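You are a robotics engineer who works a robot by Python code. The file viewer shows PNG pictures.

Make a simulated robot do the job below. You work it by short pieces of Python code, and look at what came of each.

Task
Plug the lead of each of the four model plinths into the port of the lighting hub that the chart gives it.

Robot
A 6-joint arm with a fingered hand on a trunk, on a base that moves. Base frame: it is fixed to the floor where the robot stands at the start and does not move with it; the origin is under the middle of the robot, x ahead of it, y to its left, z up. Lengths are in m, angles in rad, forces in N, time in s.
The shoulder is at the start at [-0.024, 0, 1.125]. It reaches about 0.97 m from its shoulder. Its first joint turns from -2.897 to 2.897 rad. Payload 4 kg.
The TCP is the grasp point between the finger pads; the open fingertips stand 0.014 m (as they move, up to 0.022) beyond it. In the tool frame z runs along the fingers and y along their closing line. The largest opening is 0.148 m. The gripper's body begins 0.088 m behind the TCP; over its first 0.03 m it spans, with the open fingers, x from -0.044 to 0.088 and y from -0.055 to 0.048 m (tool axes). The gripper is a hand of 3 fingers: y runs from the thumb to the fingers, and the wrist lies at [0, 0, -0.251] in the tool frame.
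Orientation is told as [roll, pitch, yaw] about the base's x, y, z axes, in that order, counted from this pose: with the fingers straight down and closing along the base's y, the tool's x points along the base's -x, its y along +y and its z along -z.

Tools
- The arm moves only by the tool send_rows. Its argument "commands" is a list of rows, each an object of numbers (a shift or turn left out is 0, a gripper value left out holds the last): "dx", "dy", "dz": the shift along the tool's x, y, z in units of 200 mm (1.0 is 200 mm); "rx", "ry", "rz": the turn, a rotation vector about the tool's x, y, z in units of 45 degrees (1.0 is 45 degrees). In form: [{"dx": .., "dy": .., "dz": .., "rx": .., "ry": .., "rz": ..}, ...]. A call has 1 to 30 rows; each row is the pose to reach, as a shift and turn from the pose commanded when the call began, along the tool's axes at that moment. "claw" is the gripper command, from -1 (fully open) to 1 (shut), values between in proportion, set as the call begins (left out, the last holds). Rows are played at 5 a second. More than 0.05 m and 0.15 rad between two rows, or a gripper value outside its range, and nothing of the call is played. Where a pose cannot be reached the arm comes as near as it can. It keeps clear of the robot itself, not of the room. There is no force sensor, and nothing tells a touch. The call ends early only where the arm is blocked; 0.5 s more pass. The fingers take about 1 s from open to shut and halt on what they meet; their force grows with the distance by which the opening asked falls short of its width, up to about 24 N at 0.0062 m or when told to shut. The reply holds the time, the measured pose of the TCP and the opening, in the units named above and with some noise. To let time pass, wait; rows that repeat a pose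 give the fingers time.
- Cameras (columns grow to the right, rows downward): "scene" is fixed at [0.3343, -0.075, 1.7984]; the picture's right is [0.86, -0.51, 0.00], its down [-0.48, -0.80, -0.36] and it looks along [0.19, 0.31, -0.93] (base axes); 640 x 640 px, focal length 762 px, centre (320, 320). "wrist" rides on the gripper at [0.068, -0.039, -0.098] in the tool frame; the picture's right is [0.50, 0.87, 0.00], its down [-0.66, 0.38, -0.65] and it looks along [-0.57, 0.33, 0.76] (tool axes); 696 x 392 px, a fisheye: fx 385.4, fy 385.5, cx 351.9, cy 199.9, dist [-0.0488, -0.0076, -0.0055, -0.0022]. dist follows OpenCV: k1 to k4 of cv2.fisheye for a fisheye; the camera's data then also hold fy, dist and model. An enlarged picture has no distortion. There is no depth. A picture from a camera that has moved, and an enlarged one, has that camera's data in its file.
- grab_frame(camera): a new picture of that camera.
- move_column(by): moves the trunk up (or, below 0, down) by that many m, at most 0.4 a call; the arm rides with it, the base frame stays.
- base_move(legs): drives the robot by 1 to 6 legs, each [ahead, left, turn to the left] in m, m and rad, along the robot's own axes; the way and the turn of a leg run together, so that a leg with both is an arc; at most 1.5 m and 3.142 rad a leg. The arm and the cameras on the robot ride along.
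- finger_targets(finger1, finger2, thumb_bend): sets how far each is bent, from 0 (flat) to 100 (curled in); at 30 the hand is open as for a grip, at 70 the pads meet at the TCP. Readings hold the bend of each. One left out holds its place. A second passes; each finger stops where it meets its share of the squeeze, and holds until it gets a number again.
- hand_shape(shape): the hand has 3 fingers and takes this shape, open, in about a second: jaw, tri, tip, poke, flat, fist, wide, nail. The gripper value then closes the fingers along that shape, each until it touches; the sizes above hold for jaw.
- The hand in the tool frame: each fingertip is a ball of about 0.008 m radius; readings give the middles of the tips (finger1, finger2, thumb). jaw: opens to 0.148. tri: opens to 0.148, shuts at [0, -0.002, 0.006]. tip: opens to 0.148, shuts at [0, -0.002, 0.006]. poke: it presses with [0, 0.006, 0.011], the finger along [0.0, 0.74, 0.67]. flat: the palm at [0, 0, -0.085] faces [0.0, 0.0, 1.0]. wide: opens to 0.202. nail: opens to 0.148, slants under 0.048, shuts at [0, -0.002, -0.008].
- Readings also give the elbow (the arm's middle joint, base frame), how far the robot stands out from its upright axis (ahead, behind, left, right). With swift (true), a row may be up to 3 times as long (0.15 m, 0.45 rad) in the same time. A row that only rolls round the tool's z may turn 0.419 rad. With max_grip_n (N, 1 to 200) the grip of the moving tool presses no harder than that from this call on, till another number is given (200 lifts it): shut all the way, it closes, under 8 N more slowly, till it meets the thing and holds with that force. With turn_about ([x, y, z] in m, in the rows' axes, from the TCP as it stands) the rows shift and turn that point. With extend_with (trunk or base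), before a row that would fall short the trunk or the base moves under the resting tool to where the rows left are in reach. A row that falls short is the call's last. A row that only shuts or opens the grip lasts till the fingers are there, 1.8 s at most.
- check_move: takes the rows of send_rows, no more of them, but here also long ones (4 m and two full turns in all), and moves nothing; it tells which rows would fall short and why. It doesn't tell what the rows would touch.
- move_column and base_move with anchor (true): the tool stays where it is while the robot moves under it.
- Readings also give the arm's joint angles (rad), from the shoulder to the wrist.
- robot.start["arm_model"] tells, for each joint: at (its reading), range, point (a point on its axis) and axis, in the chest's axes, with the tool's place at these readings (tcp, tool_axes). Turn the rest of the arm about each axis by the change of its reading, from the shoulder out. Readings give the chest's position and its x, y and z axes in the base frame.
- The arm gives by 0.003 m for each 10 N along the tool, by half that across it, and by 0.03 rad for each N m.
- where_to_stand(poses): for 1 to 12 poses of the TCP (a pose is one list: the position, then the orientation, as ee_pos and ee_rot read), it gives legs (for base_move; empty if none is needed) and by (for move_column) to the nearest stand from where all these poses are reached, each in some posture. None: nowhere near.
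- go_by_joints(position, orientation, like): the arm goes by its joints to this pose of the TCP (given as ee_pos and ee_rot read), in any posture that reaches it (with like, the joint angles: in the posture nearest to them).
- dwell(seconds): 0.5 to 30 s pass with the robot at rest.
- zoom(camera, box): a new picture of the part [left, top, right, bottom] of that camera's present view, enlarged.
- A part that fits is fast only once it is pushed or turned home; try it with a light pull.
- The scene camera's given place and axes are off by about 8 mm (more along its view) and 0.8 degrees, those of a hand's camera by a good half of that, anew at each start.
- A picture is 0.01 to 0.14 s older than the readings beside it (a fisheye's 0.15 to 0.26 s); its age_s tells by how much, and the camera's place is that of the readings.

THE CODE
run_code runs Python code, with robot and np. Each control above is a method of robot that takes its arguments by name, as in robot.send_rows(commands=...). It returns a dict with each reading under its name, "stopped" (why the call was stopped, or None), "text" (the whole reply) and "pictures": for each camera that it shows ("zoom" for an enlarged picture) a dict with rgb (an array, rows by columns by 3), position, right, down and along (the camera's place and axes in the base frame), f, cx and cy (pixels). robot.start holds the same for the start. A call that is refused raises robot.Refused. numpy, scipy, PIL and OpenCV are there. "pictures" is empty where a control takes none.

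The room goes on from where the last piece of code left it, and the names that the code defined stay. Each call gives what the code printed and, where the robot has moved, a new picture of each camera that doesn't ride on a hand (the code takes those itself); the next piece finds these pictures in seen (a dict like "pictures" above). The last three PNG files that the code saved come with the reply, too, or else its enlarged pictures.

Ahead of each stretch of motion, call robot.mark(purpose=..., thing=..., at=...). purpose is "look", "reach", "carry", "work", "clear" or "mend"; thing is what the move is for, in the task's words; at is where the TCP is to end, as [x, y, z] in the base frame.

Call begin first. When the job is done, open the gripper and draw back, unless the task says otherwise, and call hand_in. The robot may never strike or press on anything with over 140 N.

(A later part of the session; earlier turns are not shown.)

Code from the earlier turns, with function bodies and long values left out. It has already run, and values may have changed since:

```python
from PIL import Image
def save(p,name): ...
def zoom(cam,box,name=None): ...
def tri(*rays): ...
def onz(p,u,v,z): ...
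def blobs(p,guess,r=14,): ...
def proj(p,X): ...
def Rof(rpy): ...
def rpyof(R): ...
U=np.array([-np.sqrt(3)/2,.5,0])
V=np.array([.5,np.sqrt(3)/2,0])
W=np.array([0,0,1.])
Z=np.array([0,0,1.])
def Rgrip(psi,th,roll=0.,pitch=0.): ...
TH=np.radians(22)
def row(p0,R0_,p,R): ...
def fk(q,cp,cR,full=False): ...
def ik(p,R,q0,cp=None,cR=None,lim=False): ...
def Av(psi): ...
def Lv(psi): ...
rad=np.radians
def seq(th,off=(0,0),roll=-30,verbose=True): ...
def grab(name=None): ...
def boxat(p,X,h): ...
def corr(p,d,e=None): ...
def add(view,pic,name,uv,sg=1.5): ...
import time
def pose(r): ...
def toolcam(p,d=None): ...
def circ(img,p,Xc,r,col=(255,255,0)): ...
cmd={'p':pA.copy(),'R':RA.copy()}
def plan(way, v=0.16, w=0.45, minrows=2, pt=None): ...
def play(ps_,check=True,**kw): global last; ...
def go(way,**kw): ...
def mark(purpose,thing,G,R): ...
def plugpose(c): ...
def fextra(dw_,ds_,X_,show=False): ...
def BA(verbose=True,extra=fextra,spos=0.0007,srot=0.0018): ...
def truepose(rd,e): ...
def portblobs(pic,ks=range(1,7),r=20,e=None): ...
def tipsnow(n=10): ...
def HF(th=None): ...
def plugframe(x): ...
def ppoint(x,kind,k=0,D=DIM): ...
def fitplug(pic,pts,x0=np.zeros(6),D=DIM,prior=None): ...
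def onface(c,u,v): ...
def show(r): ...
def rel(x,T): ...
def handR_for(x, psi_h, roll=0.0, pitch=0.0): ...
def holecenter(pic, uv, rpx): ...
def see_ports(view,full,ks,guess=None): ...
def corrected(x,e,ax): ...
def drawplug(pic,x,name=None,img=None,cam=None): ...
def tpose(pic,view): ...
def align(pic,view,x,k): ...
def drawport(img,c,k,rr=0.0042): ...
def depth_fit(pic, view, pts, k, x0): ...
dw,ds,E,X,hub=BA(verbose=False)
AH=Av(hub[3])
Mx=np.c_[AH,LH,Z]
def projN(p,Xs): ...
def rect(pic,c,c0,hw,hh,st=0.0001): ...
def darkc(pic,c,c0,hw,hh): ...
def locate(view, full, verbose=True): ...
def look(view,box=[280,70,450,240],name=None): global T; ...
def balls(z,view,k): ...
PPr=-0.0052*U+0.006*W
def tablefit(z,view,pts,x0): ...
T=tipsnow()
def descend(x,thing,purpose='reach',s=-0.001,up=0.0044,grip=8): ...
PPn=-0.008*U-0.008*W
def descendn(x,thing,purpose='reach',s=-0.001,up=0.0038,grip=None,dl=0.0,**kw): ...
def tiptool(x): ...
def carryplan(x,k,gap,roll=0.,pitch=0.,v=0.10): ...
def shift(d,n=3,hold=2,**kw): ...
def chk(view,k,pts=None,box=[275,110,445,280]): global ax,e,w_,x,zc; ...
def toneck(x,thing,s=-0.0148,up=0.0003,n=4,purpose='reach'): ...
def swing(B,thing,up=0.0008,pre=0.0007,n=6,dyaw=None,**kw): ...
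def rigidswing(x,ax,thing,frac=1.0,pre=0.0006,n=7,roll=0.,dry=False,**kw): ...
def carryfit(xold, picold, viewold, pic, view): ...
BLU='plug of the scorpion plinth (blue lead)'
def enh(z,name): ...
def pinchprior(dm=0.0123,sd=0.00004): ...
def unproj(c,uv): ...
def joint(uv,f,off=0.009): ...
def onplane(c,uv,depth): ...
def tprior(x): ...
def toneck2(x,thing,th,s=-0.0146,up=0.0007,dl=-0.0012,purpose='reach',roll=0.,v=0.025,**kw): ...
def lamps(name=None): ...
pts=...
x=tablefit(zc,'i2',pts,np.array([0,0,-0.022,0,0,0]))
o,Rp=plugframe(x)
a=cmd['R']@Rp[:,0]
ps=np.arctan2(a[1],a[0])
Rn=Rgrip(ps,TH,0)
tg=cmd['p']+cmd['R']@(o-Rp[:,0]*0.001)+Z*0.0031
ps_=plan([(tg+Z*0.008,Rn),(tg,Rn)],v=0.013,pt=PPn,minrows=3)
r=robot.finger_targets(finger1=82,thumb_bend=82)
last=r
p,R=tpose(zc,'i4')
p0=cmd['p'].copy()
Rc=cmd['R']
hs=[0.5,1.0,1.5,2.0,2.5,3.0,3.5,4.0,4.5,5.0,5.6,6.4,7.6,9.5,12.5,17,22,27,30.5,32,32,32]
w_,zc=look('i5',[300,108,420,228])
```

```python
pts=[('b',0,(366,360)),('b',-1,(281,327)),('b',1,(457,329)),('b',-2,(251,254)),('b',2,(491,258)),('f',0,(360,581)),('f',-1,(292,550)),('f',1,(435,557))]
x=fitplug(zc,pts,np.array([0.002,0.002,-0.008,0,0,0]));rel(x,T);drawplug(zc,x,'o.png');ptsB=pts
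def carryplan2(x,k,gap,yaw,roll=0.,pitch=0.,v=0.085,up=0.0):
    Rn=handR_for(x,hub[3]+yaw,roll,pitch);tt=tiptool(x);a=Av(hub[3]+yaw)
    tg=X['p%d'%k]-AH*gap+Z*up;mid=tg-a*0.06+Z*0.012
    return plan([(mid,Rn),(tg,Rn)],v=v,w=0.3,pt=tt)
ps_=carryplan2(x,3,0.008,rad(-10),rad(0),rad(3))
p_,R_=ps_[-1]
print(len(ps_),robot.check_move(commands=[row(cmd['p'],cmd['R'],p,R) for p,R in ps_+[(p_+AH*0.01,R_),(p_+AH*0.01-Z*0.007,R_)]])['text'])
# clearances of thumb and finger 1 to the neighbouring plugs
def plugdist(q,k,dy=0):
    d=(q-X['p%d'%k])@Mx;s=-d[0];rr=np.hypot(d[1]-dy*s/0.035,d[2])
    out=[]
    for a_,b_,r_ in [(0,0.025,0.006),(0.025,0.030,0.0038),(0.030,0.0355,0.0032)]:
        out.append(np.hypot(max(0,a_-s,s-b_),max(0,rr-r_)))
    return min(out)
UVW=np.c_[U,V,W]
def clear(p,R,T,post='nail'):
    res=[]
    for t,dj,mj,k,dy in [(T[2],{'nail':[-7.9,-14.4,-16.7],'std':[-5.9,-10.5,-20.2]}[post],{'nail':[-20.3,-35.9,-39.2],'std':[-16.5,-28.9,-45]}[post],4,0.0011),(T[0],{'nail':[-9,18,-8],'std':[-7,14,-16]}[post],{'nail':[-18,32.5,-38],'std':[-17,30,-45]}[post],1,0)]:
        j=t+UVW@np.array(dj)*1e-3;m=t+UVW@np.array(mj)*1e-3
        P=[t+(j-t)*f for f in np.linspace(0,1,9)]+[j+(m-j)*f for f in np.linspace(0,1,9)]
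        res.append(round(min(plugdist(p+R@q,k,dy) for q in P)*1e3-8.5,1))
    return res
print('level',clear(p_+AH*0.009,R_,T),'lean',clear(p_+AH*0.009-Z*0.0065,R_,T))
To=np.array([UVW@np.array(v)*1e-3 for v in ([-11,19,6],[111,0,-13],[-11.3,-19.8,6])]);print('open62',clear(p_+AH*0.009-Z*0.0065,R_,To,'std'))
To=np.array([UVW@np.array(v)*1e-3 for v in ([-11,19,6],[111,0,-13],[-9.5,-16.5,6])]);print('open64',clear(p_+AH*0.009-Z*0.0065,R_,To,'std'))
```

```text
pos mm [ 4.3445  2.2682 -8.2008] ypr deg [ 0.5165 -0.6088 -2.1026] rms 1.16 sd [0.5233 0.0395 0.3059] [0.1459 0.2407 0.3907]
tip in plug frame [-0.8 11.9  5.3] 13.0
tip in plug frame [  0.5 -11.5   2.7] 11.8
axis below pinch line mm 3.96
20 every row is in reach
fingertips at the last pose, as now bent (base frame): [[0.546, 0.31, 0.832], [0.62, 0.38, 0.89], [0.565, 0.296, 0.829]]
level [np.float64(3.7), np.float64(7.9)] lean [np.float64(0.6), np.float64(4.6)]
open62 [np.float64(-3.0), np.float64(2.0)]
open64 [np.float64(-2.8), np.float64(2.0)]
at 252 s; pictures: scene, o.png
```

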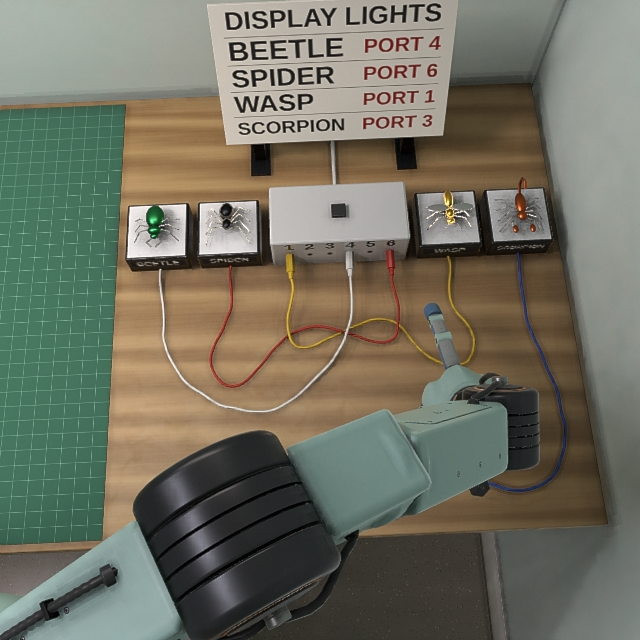

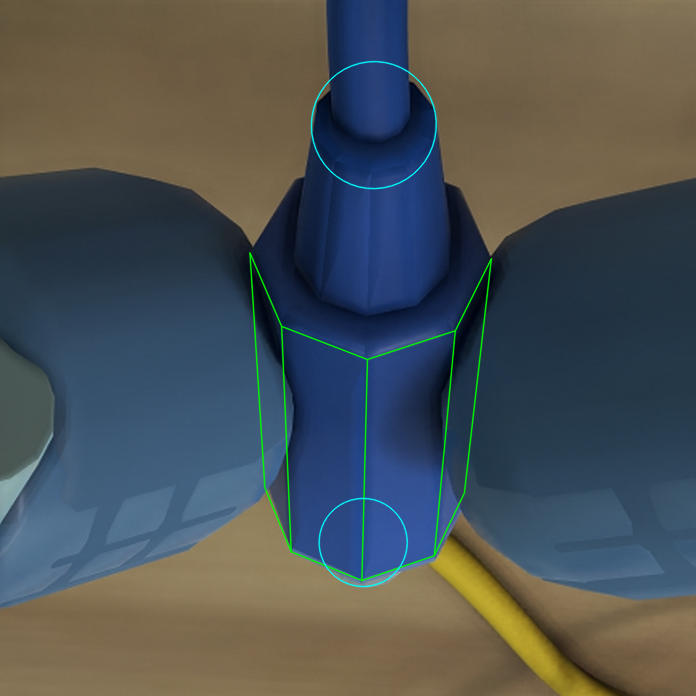

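```python
To=np.array([UVW@np.array(v)*1e-3 for v in ([-10.5,18,6],[111,0,-13],[-10,-17.5,6])])
for yaw in (-10,-14,-17,-20):
  for ro in (0,-4):
    for pi in (3,10):
        ps_=carryplan2(x,3,-0.001,rad(yaw),rad(ro),rad(pi));p_,R_=ps_[-1];dz=0.0245*(np.sin(rad(17))-np.sin(rad(pi)))
        ok=robot.check_move(commands=[row(cmd['p'],cmd['R'],p,R) for p,R in ps_+[(p_-Z*dz,R_)]])['text'][:22]
        print(yaw,ro,pi,'level',[float(v) for v in clear(p_,R_,T)],'lean',[float(v) for v in clear(p_-Z*dz,R_,T)],'open',[float(v) for v in clear(p_-Z*dz,R_,To,'std')],ok)
```

```text
-10 0 3 level [3.7, 7.9] lean [0.8, 5.0] open [-3.2, 3.1] every row is in reach

-10 0 10 level [1.7, 5.3] lean [0.8, 3.7] open [-2.6, 2.4] every row is in reach

-10 -4 3 level [5.0, 6.2] lean [2.1, 2.6] open [-3.3, 1.2] every row is in reach

-10 -4 10 level [3.2, 2.8] lean [2.1, 1.5] open [-2.8, 0.9] every row is in reach

-14 0 3 level [6.0, 5.1] lean [3.6, 2.8] open [-0.3, -0.0] every row is in reach

-14 0 10 level [4.5, 2.7] lean [3.7, 0.8] open [0.1, -1.4] every row is in reach

-14 -4 3 level [7.1, 3.4] lean [4.8, 0.2] open [-0.3, -2.2] every row is in reach

-14 -4 10 level [5.8, 0.1] lean [4.9, -1.6] open [0.1, -3.4] every row is in reach

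-17 0 3 level [7.8, 3.1] lean [5.7, 0.5] open [1.9, -1.6] every row is in reach

-17 0 10 level [6.6, 0.9] lean [5.9, -0.8] open [2.3, -3.7] every row is in reach

-17 -4 3 level [8.7, 1.2] lean [6.9, -1.4] open [1.9, -4.0] every row is in reach

-17 -4 10 level [7.8, -1.2] lean [7.1, -3.3] open [2.3, -6.4] every row is in reach

-20 0 3 level [9.7, 1.4] lean [7.8, -1.8] open [4.1, -3.2] every row is in reach

-20 0 10 level [8.7, -1.3] lean [8.1, -2.4] open [4.4, -5.1] every row is in reach

-20 -4 3 level [10.4, -0.5] lean [8.9, -3.8] open [4.2, -5.6] would fall short: row 
-20 -4 10 level [9.9, -3.2] lean [9.2, -5.0] open [4.5, -7.9] every row is in reach
at 252 s; pictures: scene
```

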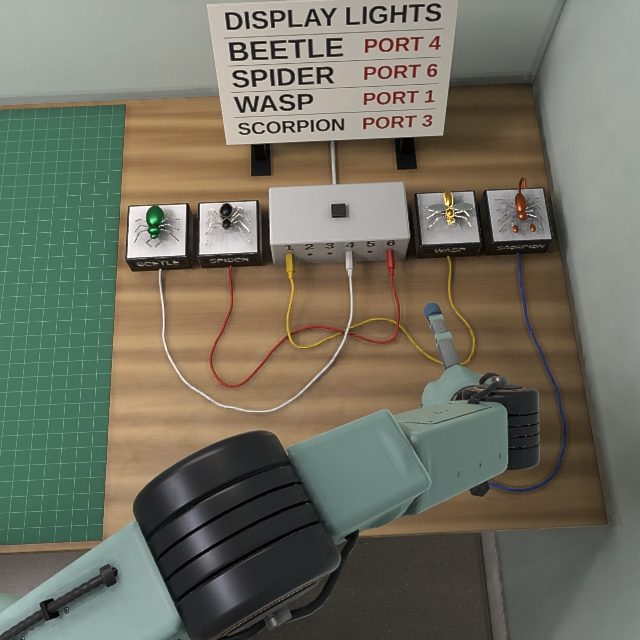

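```python
YB=rad(-14.3)
ps_=carryplan2(x,3,0.007,YB,rad(3.5),rad(3),up=0.0005)
p_,R_=ps_[-1];print('level',clear(p_+AH*0.008,R_,T),'lean',clear(p_+AH*0.008-Z*0.006,R_,T),'open',clear(p_+AH*0.008-Z*0.006,R_,To,'std'))
robot.mark(purpose='carry',thing=BLU,at=[float(v) for v in ps_[-1][0]])
play(ps_+[ps_[-1]]*2);show(last);time.sleep(0.3)
w_,zc=look('i6',[300,108,420,228]);save(w_,'w.png');print((T@np.c_[U,V,W]*1e3).round(1));enh(zc,'zi6.png')
```

```text
level [np.float64(5.3), np.float64(6.4)] lean [np.float64(2.9), np.float64(4.1)] open [np.float64(0.0), np.float64(2.1)]
rows 23 stopped None t 256.2 | meas-cmd mm [ 0.3387 -0.2146  0.822 ] mrad [ 2.2723 -1.9535 -0.3068]
  pinch [0.5492 0.2909 0.8424] q [-0.382, 0.805, 0.0, 1.58, -2.471, -0.318, 1.042] tips [[0.0122, 0.0089, -0.0038], [-0.0958, 0.0554, -0.0134], [-0.0006, -0.0112, -0.0013]] [70.0, 4.0, 64.0] chest [-0.0541, 0.001, 1.129]
t 256.2 meas-cmd [ 0.3387 -0.2146  0.822 ] [ 2.2723 -1.9535 -0.3068] bend [70.0, 4.0, 64.0] width 0.0086
[[-6.1, 13.8, -3.8], [-5.1, -10.0, -1.3]]
[[ -5.9  14.1  -4. ]
 [110.6  -0.1 -13.1]
 [ -5.5  -9.3  -1.1]]
at 256 s; pictures: scene, w.png, zi6.png
```

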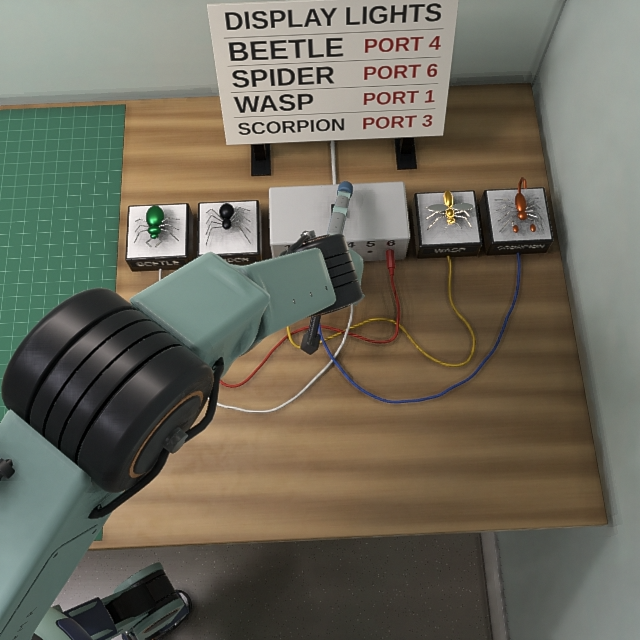

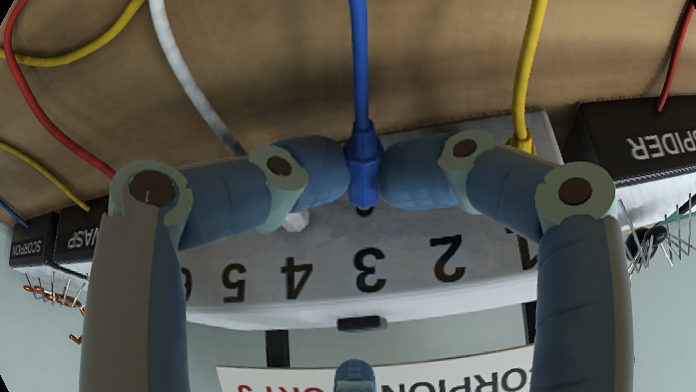

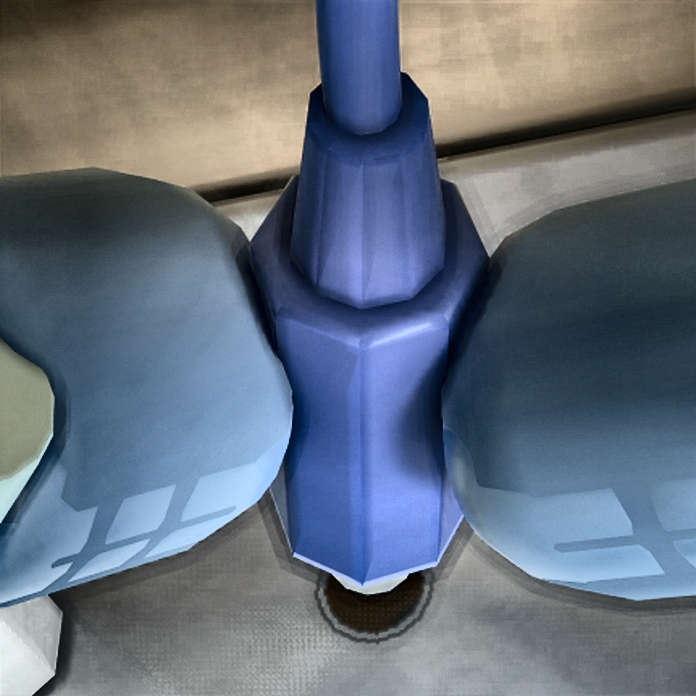

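```python
locate('i6',w_)
pts=[('b',0,(361,352)),('b',-1,(277,319)),('b',1,(451,321)),('b',-2,(247,247)),('b',2,(489,251)),('f',0,(362,585)),('f',-1,(294,555)),('f',1,(437,561))]
x1=fitplug(zc,pts,x);rel(x1,T);align(zc,'i6',x1,3)
x2=fitplug(zc,pts,x,prior=pinchprior(0.0123,0.00001));rel(x2,T);align(zc,'i6',x2,3)
x=(x1+x2)/2;e,ax=align(zc,'i6',x,3)
img=drawplug(zc,x);drawport(img,corr(zc,dw,E['i6']),3);Image.fromarray(img).save('o.png')
c=corr(zc,dw,E['i6']);ray=(X['p3']-c['position'])@Mx;print(ray/ray[0])
```

```text
locate i6 [-0.44  1.49  0.41  0.72  0.75  0.39] [('d2', np.float64(1.0)), ('d3', np.float64(0.99)), ('d4', np.float64(1.01)), ('d5', np.float64(1.0))] res [-0.   0.3  0.2 -0.1 -0.4 -0.1  0.2 -0.2]
pos mm [ 4.0086  2.2    -8.1352] ypr deg [ 1.2922  0.9539 -2.6808] rms 0.98 sd [0.5177 0.0394 0.3032] [0.1454 0.2487 0.3945]
tip in plug frame [-0.2 11.9  5.2] 13.0
tip in plug frame [  0.6 -11.5   2.6] 11.8
axis below pinch line mm 3.88
i6 pin tip rel port (in,left,up) mm [-7.41  1.07  1.68] axis yaw,pitch deg [-13.4   4.7] axis at face [ 0.   -0.7   2.31]
pos mm [ 3.6026  2.1885 -7.896 ] ypr deg [ 1.2931  0.8082 -2.6787] rms 0.99 sd [0.1005 0.0365 0.0496] [0.1448 0.1682 0.3923]
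tip in plug frame [ 0.2 11.9  5. ] 12.9
tip in plug frame [  1.  -11.5   2.4] 11.7
axis below pinch line mm 3.64
i6 pin tip rel port (in,left,up) mm [-7.82  1.15  1.83] axis yaw,pitch deg [-13.4   4.6] axis at face [ 0.   -0.71  2.47]
i6 pin tip rel port (in,left,up) mm [-7.61  1.11  1.75] axis yaw,pitch deg [-13.4   4.6] axis at face [ 0.   -0.71  2.39]
[ 1.     -0.1995 -0.4071]
at 256 s; pictures: o.png
```

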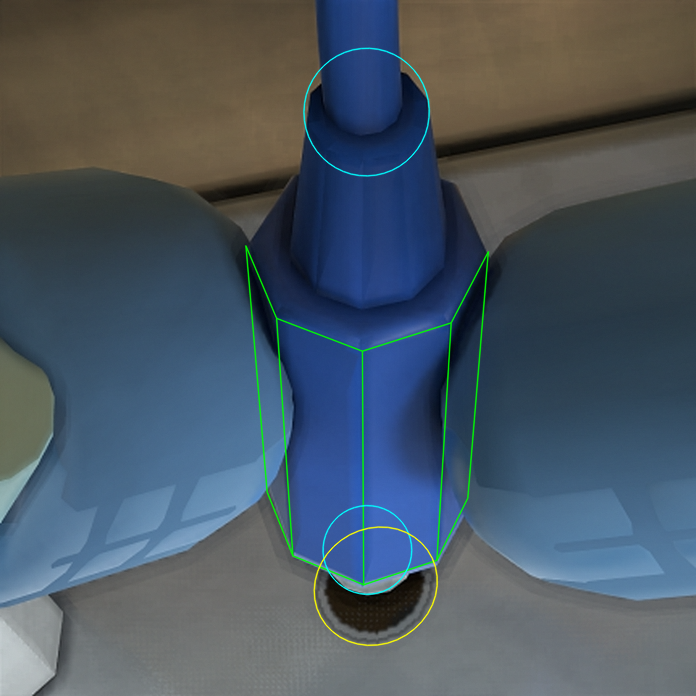

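```python
robot.mark(purpose='carry',thing=BLU,at=[float(v) for v in cmd['p']+Mx@np.array([5.9,-0.7,-0.8])*1e-3])
shift([5.9,-0.7,-0.8])
chk('i7',3,box=[300,108,420,228]);print((T@np.c_[U,V,W]*1e3).round(1))
```

```text
rows 5 stopped None t 257.3 | meas-cmd mm [ 0.7576  1.1999 -0.478 ] mrad [ 2.2723 -1.9535 -0.3068]
  pinch [0.553  0.2972 0.8403] q [-0.387, 0.819, 0.0, 1.553, -2.498, -0.325, 1.075] tips [[0.0122, 0.0089, -0.0038], [-0.0958, 0.0554, -0.0134], [-0.0006, -0.0112, -0.0013]] [70.0, 4.0, 64.0] chest [-0.054, 0.001, 1.129]
t 257.3 meas-cmd [ 0.7576  1.1999 -0.478 ] [ 2.2723 -1.9535 -0.3068] bend [70.0, 4.0, 64.0] width 0.0086
[[-6.1, 13.8, -3.8], [-5.1, -10.0, -1.3]]
i7 pin tip rel port (in,left,up) mm [-1.27  0.    0.11] axis yaw,pitch deg [-13.4   4.7] axis at face [ 0.   -0.3   0.21]
true-cmd [ 0.34  0.28 -0.47] balls rel port [[-24.0, 17.3, 3.8], [-28.2, -5.5, -0.2]] mid [-26.1    5.89   1.79]
[[ -5.9  14.   -4. ]
 [110.6  -0.  -13.1]
 [ -5.6  -9.3  -1. ]]
at 257 s; pictures: scene, zi7.png, o.png
```

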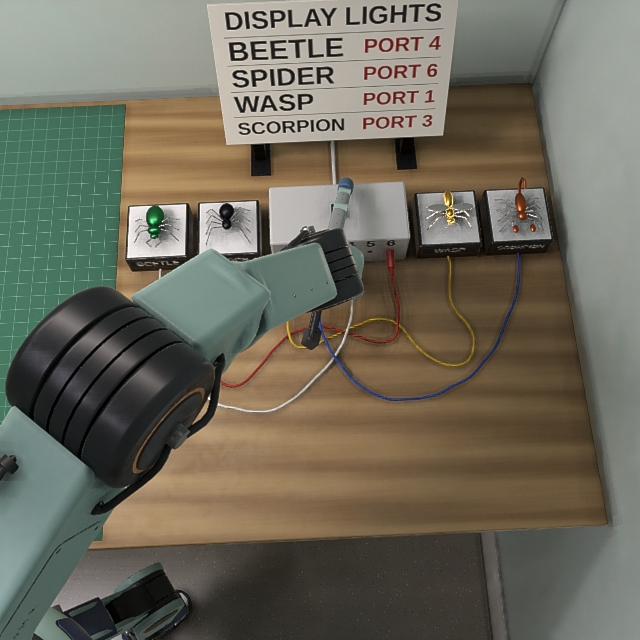

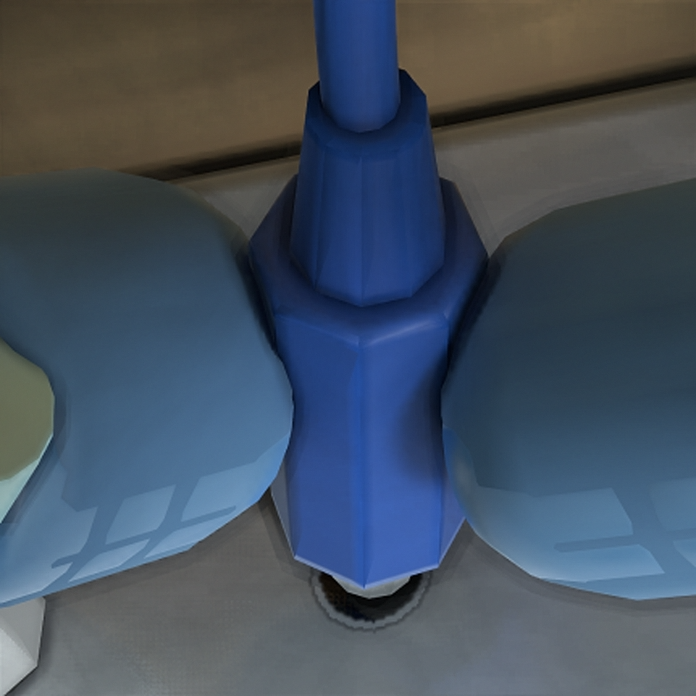

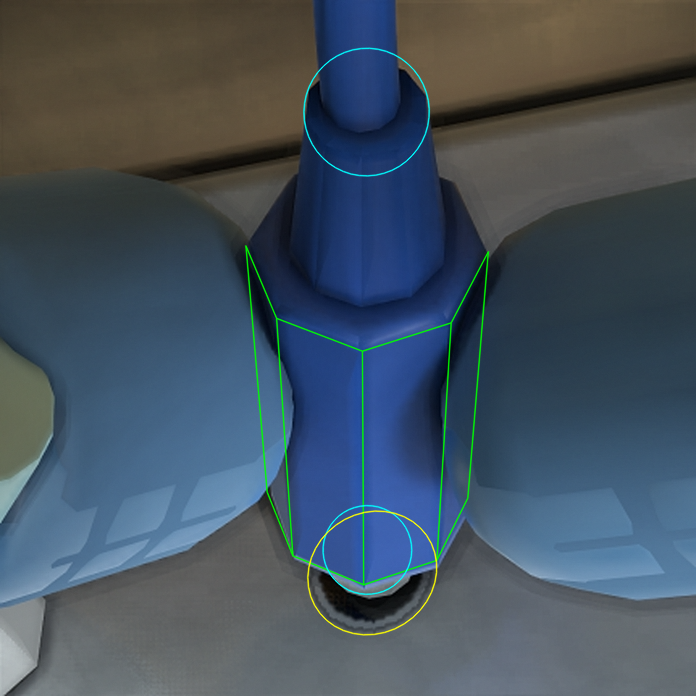

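```python
robot.mark(purpose='work',thing=BLU,at=[float(v) for v in cmd['p']+AH*0.0024])
shift([2.4,0.0,0.0],n=4)
chk('i8',3,box=[300,108,420,228]);print((T@np.c_[U,V,W]*1e3).round(1));enh(zc,'zi8.png')
```

```text
rows 6 stopped None t 258.6 | meas-cmd mm [ 0.0339 -0.4207 -0.378 ] mrad [ 2.0383 -0.9776  3.6923]
  pinch [0.5535 0.2976 0.8404] q [-0.391, 0.82, 0.0, 1.548, -2.508, -0.326, 1.084] tips [[0.0122, 0.0089, -0.0038], [-0.0958, 0.0554, -0.0134], [-0.0004, -0.0115, 0.0002]] [70.0, 4.0, 64.0] chest [-0.0542, 0.0009, 1.129]
t 258.6 meas-cmd [ 0.0339 -0.4207 -0.378 ] [ 2.0383 -0.9776  3.6923] bend [70.0, 4.0, 64.0] width 0.0086
[[-6.1, 13.8, -3.8], [-5.4, -10.2, 0.2]]
i8 pin tip rel port (in,left,up) mm [ 0.21 -0.17  0.36] axis yaw,pitch deg [-13.4   4.6] axis at face [ 0.   -0.12  0.35]
true-cmd [-0.57  0.09 -0.18] balls rel port [[-22.5, 17.2, 4.1], [-26.3, -5.7, -0.7]] mid [-24.4    5.78   1.69]
[[ -6.   14.2  -4. ]
 [110.6  -0.1 -13.2]
 [ -5.6  -9.2  -0.1]]
at 259 s; pictures: scene, o.png, zi8.png
```

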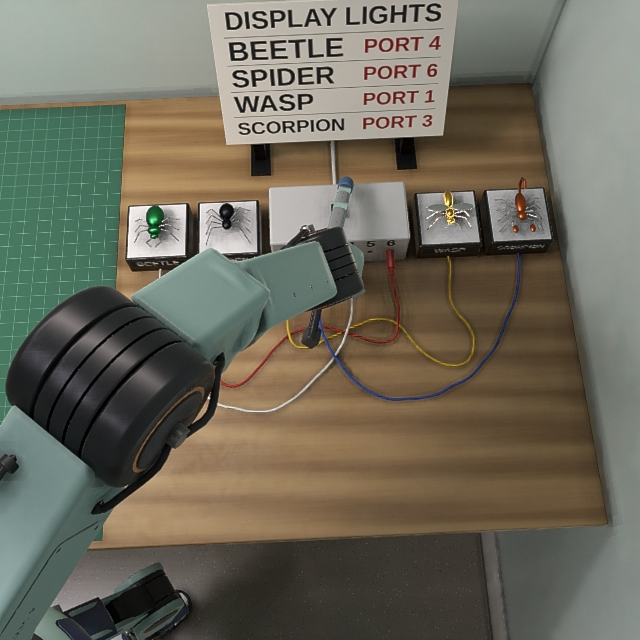

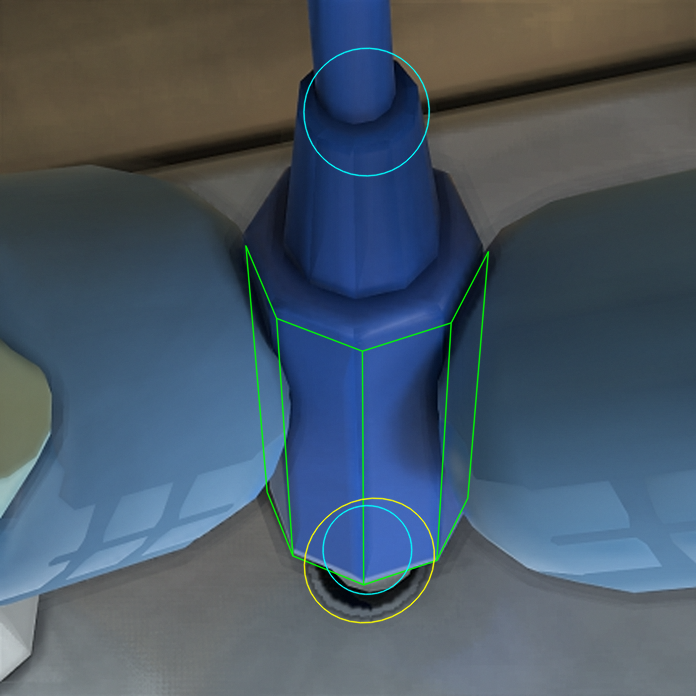

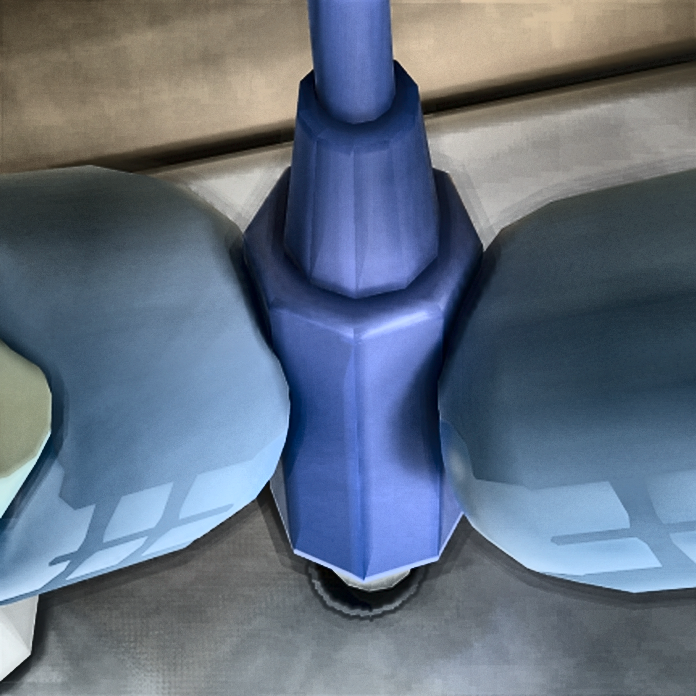

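```python
pts=[('b',0,(355,342)),('b',-1,(272,310)),('b',1,(445,312)),('b',-2,(243,238)),('b',2,(483,243)),('f',0,(363,581)),('f',-1,(294,551)),('f',1,(438,557))]
x1=fitplug(zc,pts,x);rel(x1,T);e,ax=align(zc,'i8',x1,3)
xd=depth_fit(zc,'i8',pts,3,x1);rel(xd,T)
if np.hypot(e[1],e[2])<0.0007:
    x=xd;robot.mark(purpose='work',thing=BLU,at=[float(v) for v in cmd['p']-Z*0.0057])
    shift([0.4,0.0,-5.7],n=6)
    w_,zc=look('i9',[285,95,435,245]);enh(zc,'zi9.png');print((T@np.c_[U,V,W]*1e3).round(1));balls(zc,'i9',3);save(w_,'w.png')
```

```text
pos mm [ 4.1977  2.0838 -8.6537] ypr deg [ 2.0147  1.6581 -3.2269] rms 0.78 sd [0.5195 0.0393 0.3063] [0.1459 0.2546 0.3987]
tip in plug frame [-0.2 12.1  5.7] 13.4
tip in plug frame [  0.7 -11.3   2.2] 11.5
axis below pinch line mm 3.87
i8 pin tip rel port (in,left,up) mm [ 0.65 -0.05  0.11] axis yaw,pitch deg [-12.7   5.4] axis at face [0.   0.1  0.05]
pos mm [ 4.2633  2.0782 -8.6929] ypr deg [ 1.977   1.6762 -3.161 ] rms 0.77 sd [0.3072 0.0358 0.1753] [0.1306 0.2273 0.3827]
  constrained depth mm 0.71 yaw,pitch [-12.8   5.4]
tip in plug frame [-0.3 12.1  5.8] 13.4
tip in plug frame [  0.6 -11.3   2.3] 11.5
axis below pinch line mm 3.91
rows 8 stopped None t 260.3 | meas-cmd mm [0.5466 0.7258 0.222 ] mrad [ 0.8878 -0.231   1.3487]
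  pinch [0.5542 0.2992 0.8353] q [-0.389, 0.831, 0.0, 1.545, -2.494, -0.321, 1.07] tips [[0.0114, 0.0089, -0.0037], [-0.0958, 0.0554, -0.0134], [-0.0004, -0.0115, 0.0002]] [71.0, 4.0, 64.0] chest [-0.0541, 0.001, 1.129]
t 260.3 meas-cmd [0.5466 0.7258 0.222 ] [ 0.8878 -0.231   1.3487] bend [71.0, 4.0, 64.0] width 0.0085
[[-5.4, 13.4, -3.7], [-5.4, -10.2, 0.2]]
[[ -5.   13.5  -4.1]
 [110.6  -0.2 -13.1]
 [ -5.5  -9.2  -0.1]]
true-cmd [-0.24  0.02  0.49] balls rel port [[-21.1, 16.3, -0.6], [-25.5, -5.7, -5.7]] mid [-23.33   5.31  -3.15]
at 260 s; pictures: scene, zi9.png, w.png
```

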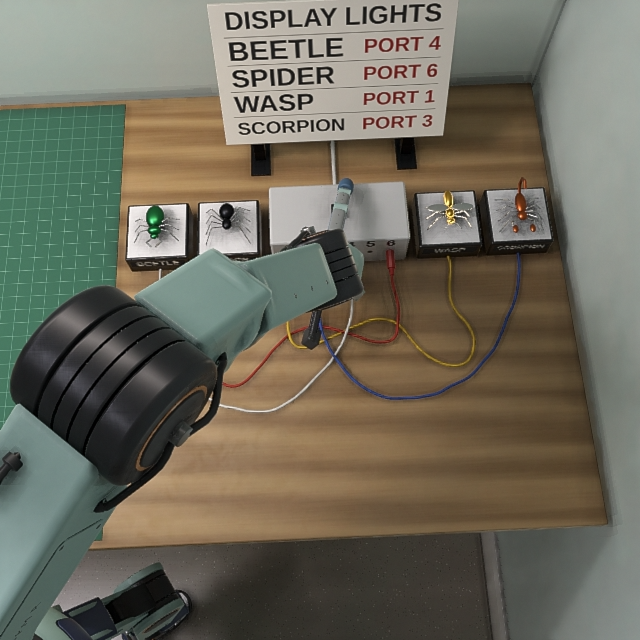

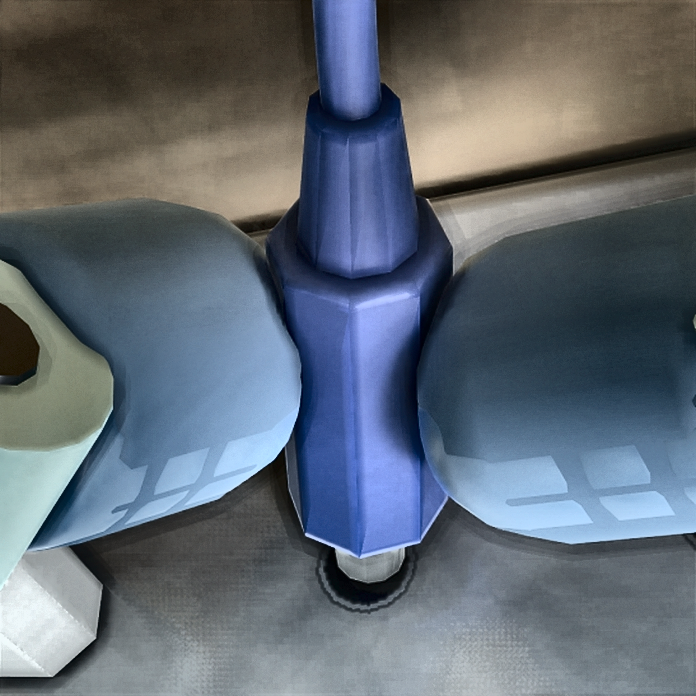

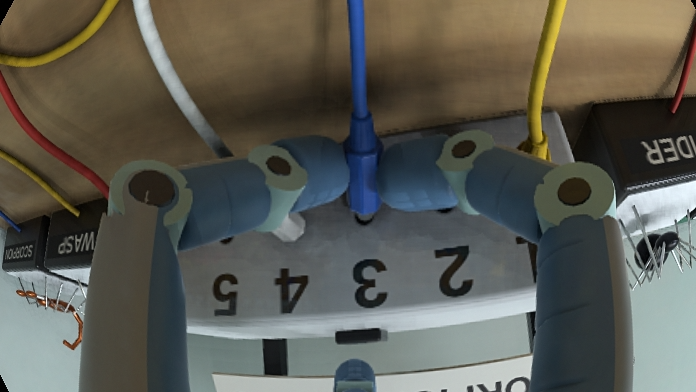

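```python
pts=[('b',0,(354,308)),('b',-1,(287,289)),('b',1,(420,293)),('b',-2,(267,243)),('b',2,(453,250)),('f',0,(359,557)),('f',-1,(305,534)),('f',1,(420,541)),('f',-2,(289,490)),('f',2,(447,499))]
x1=fitplug(zc,pts,np.r_[x[:4],0.23,x[5]]);rel(x1,T);align(zc,'i9',x1,3)
xd=depth_fit(zc,'i9',pts,3,x1);rel(xd,T);x=xd
img=drawplug(zc,x);drawport(img,corr(zc,dw,E['i9']),3);Image.fromarray(img).save('o.png')
p,R=tpose(zc,'i9')
for th in (-16,-17.5,-19.8):
    To=np.array([UVW@np.array(v)*1e-3 for v in ([-11,19,6],[111,0,-13],[th*0.577,th,6])]);print(th,clear(p,R,To,'std'))
```

```text
pos mm [ 6.0802  2.2813 -9.3151] ypr deg [ 2.2897 13.0212 -5.2777] rms 1.04 sd [0.5834 0.042  0.3451] [0.152  0.3371 0.4504]
tip in plug frame [ 0.1 11.3  6.9] 13.3
tip in plug frame [ -0.6 -11.4   3.1] 11.8
axis below pinch line mm 4.95
i9 pin tip rel port (in,left,up) mm [ 2.3  -0.39 -0.41] axis yaw,pitch deg [-13.3  16.9] axis at face [ 0.    0.15 -1.13]
pos mm [ 4.6232  2.2362 -8.4484] ypr deg [ 2.247  12.4518 -5.241 ] rms 1.36 sd [0.2565 0.038  0.1488] [0.1383 0.2617 0.4345]
  constrained depth mm 0.89 yaw,pitch [-13.3  16.3]
tip in plug frame [ 1.3 11.3  5.8] 12.7
tip in plug frame [  0.6 -11.4   1.9] 11.6
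axis below pinch line mm 3.81
-16 [np.float64(-0.6), np.float64(1.6)]
-17.5 [np.float64(-0.7), np.float64(1.6)]
-19.8 [np.float64(-0.7), np.float64(1.6)]
at 260 s; pictures: o.png
```

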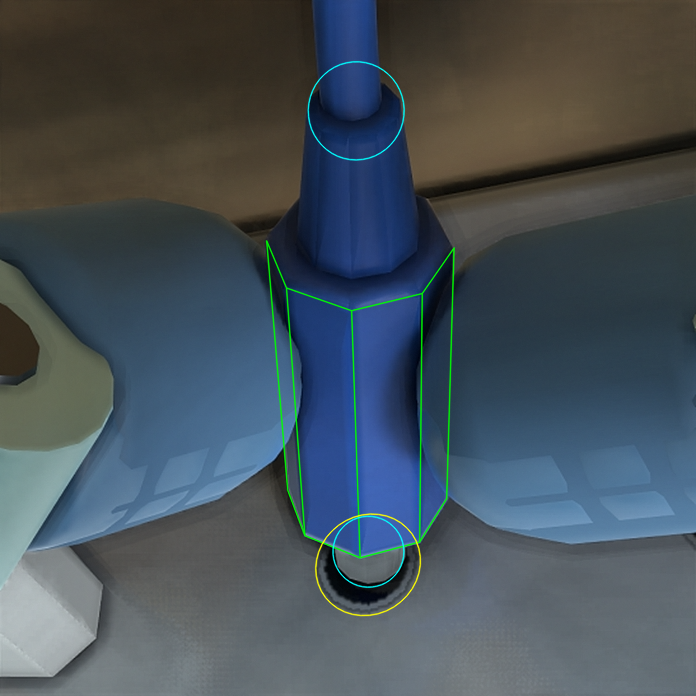

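```python
r=robot.finger_targets(finger1=62,thumb_bend=62.5);last=r;show(r);time.sleep(0.4)
w_,zc=look('j1',[285,95,435,245]);enh(zc,'zj1.png');print((T@np.c_[U,V,W]*1e3).round(1));balls(zc,'j1',3);save(w_,'w.png')
```

```text
t 261.4 meas-cmd [0.4466 0.7258 0.122 ] [ 0.8878 -0.231   1.3487] bend [67.0, 4.0, 62.0] width 0.0202
[[-7.6, 15.2, -0.4], [-12.2, -19.7, 4.6]]
[[ -8.6  15.6  -0.1]
 [110.6  -0.2 -13.1]
 [-11.1 -18.8   4.9]]
true-cmd [-0.09  0.16  0.31] balls rel port [[-21.8, 19.1, -5.8], [-30.4, -13.7, -13.4]] mid [-26.12   2.68  -9.57]
at 261 s; pictures: scene, zj1.png, w.png
```

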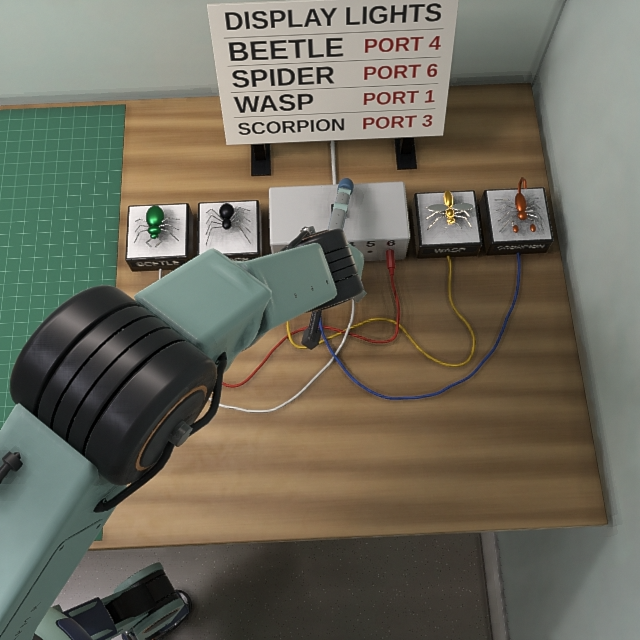

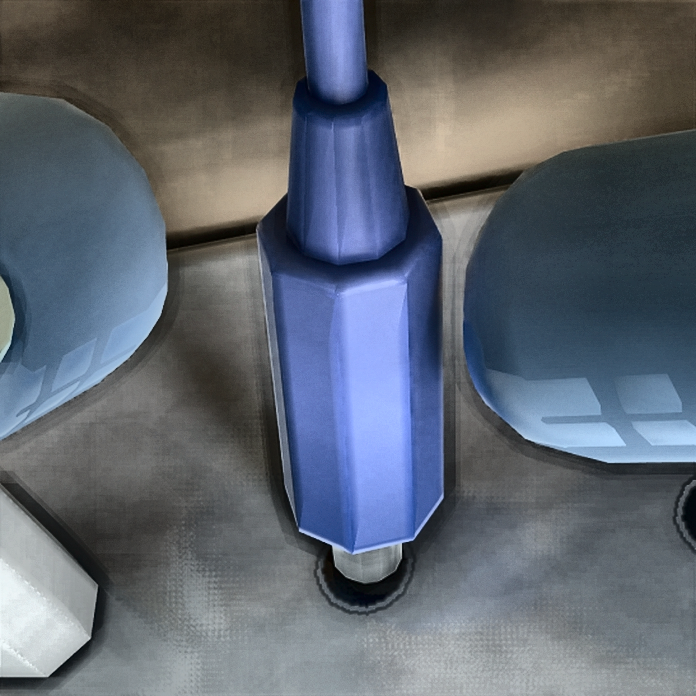

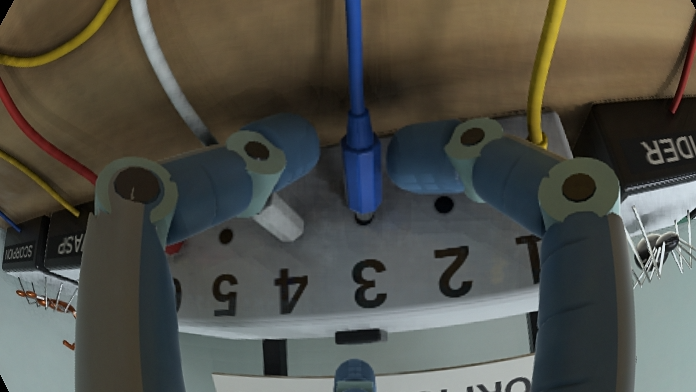

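```python
pts=[('b',0,(336,293)),('b',-1,(272,273)),('b',1,(407,280)),('b',-2,(257,227)),('b',2,(442,238)),('f',0,(352,553)),('f',-1,(299,529)),('f',1,(414,539)),('f',-2,(284,485)),('f',2,(443,498))]
x1=fitplug(zc,pts,x);align(zc,'j1',x1,3)
xd=depth_fit(zc,'j1',pts,3,x1);rel(xd,T);x=xd;drawplug(zc,x,'o.png')
o,Rp=plugframe(np.r_[x[:5],0]);Rw=cmd['R']@Rp
To=np.array([UVW@np.array(v)*1e-3 for v in ([-11.5,19.7,6],[111,0,-13],[-11.1,-18.8,5])])
Tc=np.array([UVW@np.array(v)*1e-3 for v in ([-5,10,7],[111,0,-13],[-4.5,-7.6,5.5])])
for th in (36,40):
    tg=cmd['p']+cmd['R']@o+Rw@np.array([-0.0152,-0.0008,0.0002]);Rn=Rgrip(np.arctan2(Rw[1,0],Rw[0,0]),rad(th),rad(3.5))
    ps_=plan([(tg,Rn)],v=0.025,w=0.2,pt=PPr,minrows=3)
    print(th,[[float(v) for v in clear(p,R,To,'std')] for p,R in ps_])
    Rf=Rgrip(hub[3],rad(th-18.5),rad(3.5))
    fin=[(X['p3']-AH*0.038-Rf@PPr,Rf),(X['p3']-AH*0.024-Rf@PPr,Rf)]
    print('  final',[[float(v) for v in clear(p,R,Tc,'std')] for p,R in fin],robot.check_move(commands=[row(cmd['p'],cmd['R'],p,R) for p,R in ps_+fin])['text'][:200])
```

```text
pos mm [ 4.6775  1.699  -9.2062] ypr deg [ 3.2652 14.4522 -7.881 ] rms 0.69 sd [0.5624 0.0403 0.3367] [0.1511 0.3451 0.4513]
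j1 pin tip rel port (in,left,up) mm [ 0.83 -0.03  0.02] axis yaw,pitch deg [-12.4  18.3] axis at face [ 0.    0.15 -0.26]
pos mm [ 4.3494  1.6848 -9.0084] ypr deg [ 3.2099 14.3175 -7.8198] rms 0.74 sd [0.2512 0.0379 0.1475] [0.1389 0.2727 0.4423]
  constrained depth mm 0.51 yaw,pitch [-12.4  18.2]
tip in plug frame [-0.7 14.   1.7] 14.1
tip in plug frame [ -4.4 -20.3  -3.1] 20.5
axis below pinch line mm -0.29
36 [[0.3, 0.4], [2.7, 0.2], [5.9, 1.5], [8.9, 3.5], [11.8, 6.1], [14.0, 8.2], [14.7, 9.0]]
  final [[5.9, 26.5], [2.4, 22.7]] every row is in reach
fingertips at the last pose, as now bent (base frame): [[0.544, 0.303, 0.84], [0.611, 0.392, 0.888], [0.573, 0.287, 0.833]]
40 [[-0.0, 0.5], [1.6, 0.2], [4.0, 0.4], [6.5, 1.8], [8.8, 3.4], [11.1, 5.7], [13.3, 7.7], [14.5, 9.0], [14.9, 9.5]]
  final [[6.0, 26.5], [2.4, 22.6]] every row is in reach
fingertips at the last pose, as now bent (base frame): [[0.544, 0.303, 0.84], [0.61, 0.388, 0.895], [0.573, 0.287, 0.832]]
at 261 s; pictures: scene, o.png
```

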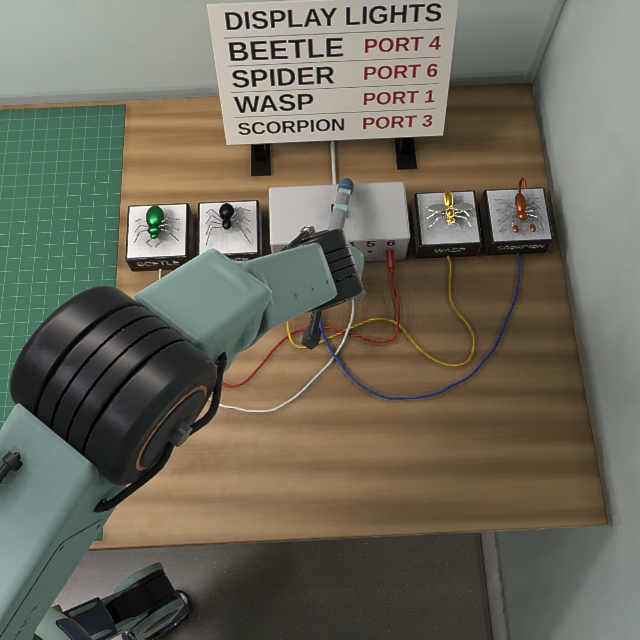

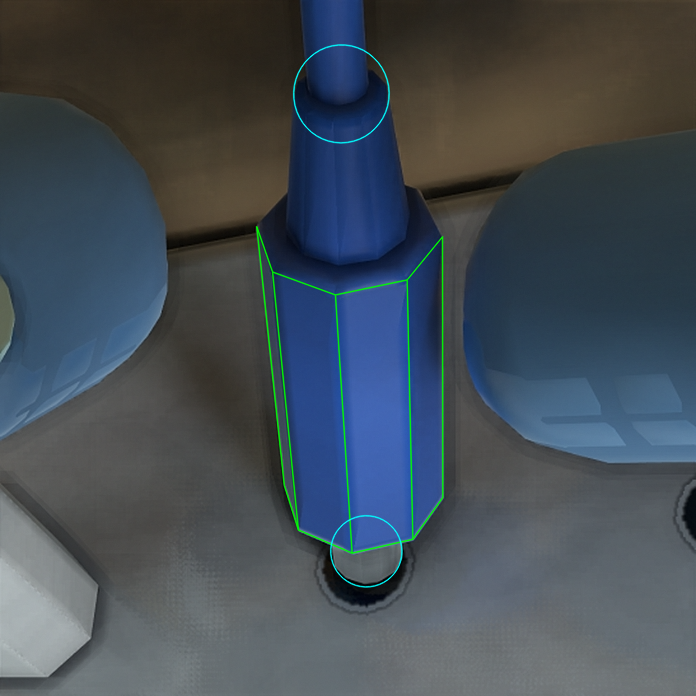

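```python
zo,xo=zc,x
toneck2(x,BLU,rad(40),s=-0.0152,up=0.0006,dl=-0.001,roll=rad(3.5),max_grip_n=21)
r=robot.finger_targets(finger1=65.6,thumb_bend=65.6);last=r;show(r);time.sleep(0.3)
w_,zc=look('j2',[285,115,425,255]);enh(zc,'zj2.png');print((T@np.c_[U,V,W]*1e3).round(1));balls(zc,'j2',3)
x=carryfit(xo,zo,'j1',zc,'j2');drawplug(zc,x,'o.png');save(w_,'w.png')
o,Rp=plugframe(np.r_[x[:5],0]);print('pinch in plug frame',((PPr-o)@Rp*1e3).round(2))
```

```text
move [-17.6603   4.5486  -1.4029]
rows 10 stopped None t 263.6 | meas-cmd mm [-0.4495 -0.0536  0.2437] mrad [ 2.4355 -1.7385 -4.0413]
  pinch [0.5393 0.2829 0.8315] q [-0.321, 0.801, 0.0, 1.784, -1.147, -0.384, -0.354] tips [[0.0184, 0.0123, 0.0058], [-0.0958, 0.0554, -0.0134], [0.0, -0.0233, 0.0058]] [62.0, 4.0, 62.0] chest [-0.054, 0.001, 1.129]
t 263.6 meas-cmd [-0.4495 -0.0536  0.2437] [ 2.4355 -1.7385 -4.0413] bend [62.0, 4.0, 62.0] width 0.0243
[[-9.8, 19.9, 5.8], [-11.6, -20.2, 5.8]]
t 264.5 meas-cmd [-0.4495 -0.0536  0.2437] [ 2.4372 -1.7361 -2.0413] bend [65.0, 4.0, 64.0] width 0.0152
[[-8.9, 15.2, 5.7], [-9.2, -15.7, 6.7]]
[[ -8.6  15.5   5.9]
 [110.7  -0.2 -13.1]
 [ -9.  -15.3   5.9]]
true-cmd [-0.02  0.9   0.77] balls rel port [[-36.9, 24.0, -12.8], [-43.9, -6.0, -14.9]] mid [-40.42   8.99 -13.86]
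pinch in plug frame [-15.13  -0.2    1.06]
at 265 s; pictures: scene, zj2.png, o.png, w.png
```

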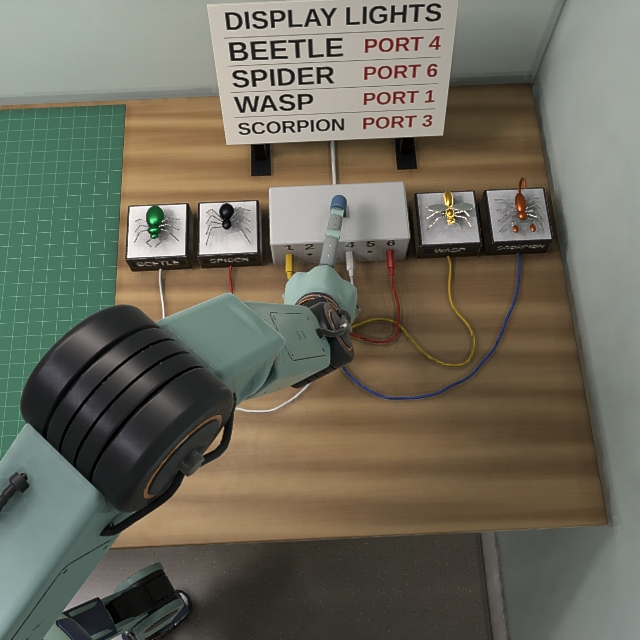

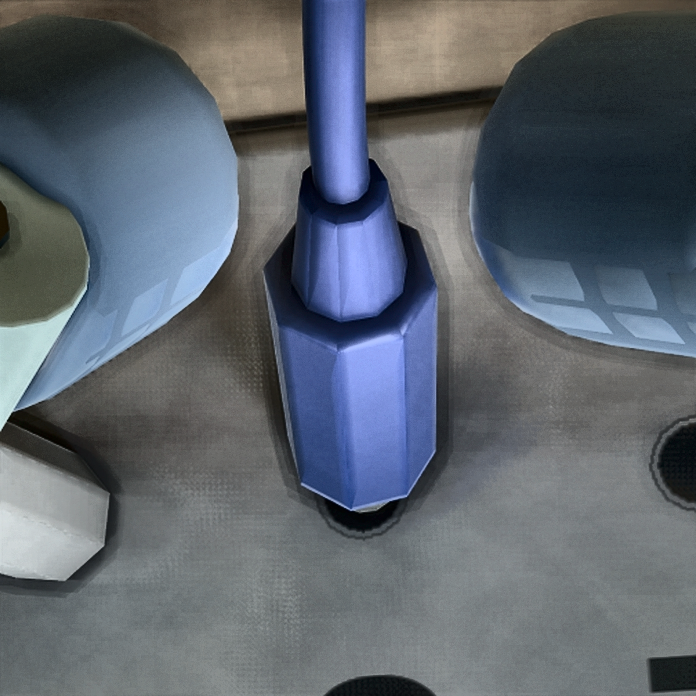

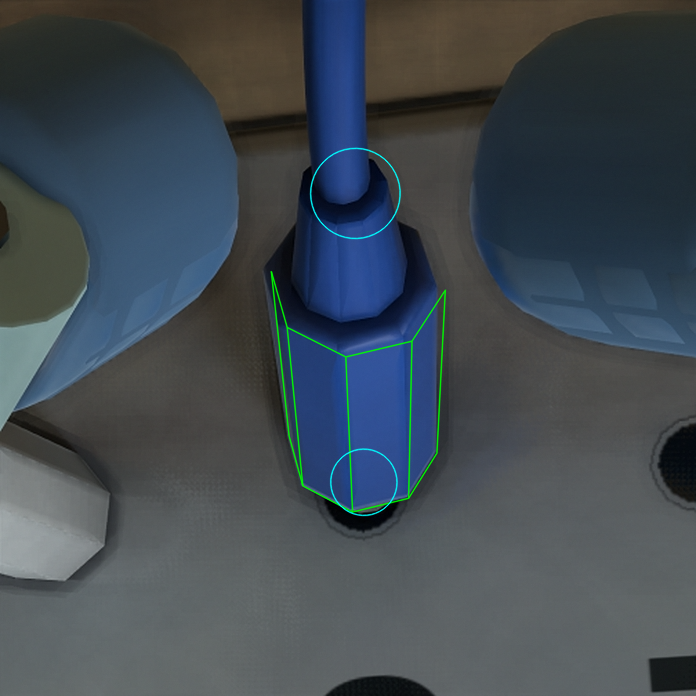

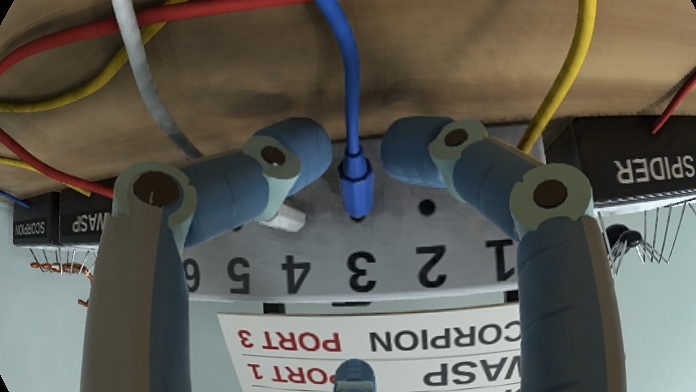

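```python
pts=[('b',0,(337,352)),('b',-1,(279,323)),('b',1,(403,336)),('b',-2,(263,270)),('b',2,(437,288)),('f',0,(352,511)),('f',-1,(302,485)),('f',1,(408,497)),('f',2,(436,451))]
x1=fitplug(zc,pts,x);align(zc,'j2',x1,3)
xd=depth_fit(zc,'j2',pts,3,x1);x=xd;drawplug(zc,x,'o.png')
for xx in (x1,xd):
    o,Rp=plugframe(np.r_[xx[:5],0]);print('pinch in plug frame',((PPr-o)@Rp*1e3).round(2))
```

```text
pos mm [ 23.5324   0.1567 -13.5018] ypr deg [ 2.4578  0.6482 -8.2463] rms 0.71 sd [0.8162 0.0445 0.4383] [0.1767 0.2896 0.4741]
j2 pin tip rel port (in,left,up) mm [1.13 0.04 0.08] axis yaw,pitch deg [-11.2  18.9] axis at face [ 0.    0.26 -0.31]
pos mm [ 22.9952   0.133  -13.2097] ypr deg [ 2.3201  0.5487 -8.0556] rms 0.87 sd [0.3581 0.0419 0.186 ] [0.1542 0.2467 0.4557]
  constrained depth mm 0.54 yaw,pitch [-11.3  18.8]
pinch in plug frame [-15.67   0.52   1.75]
pinch in plug frame [-15.13   0.48   1.42]
at 265 s; pictures: o.png
```

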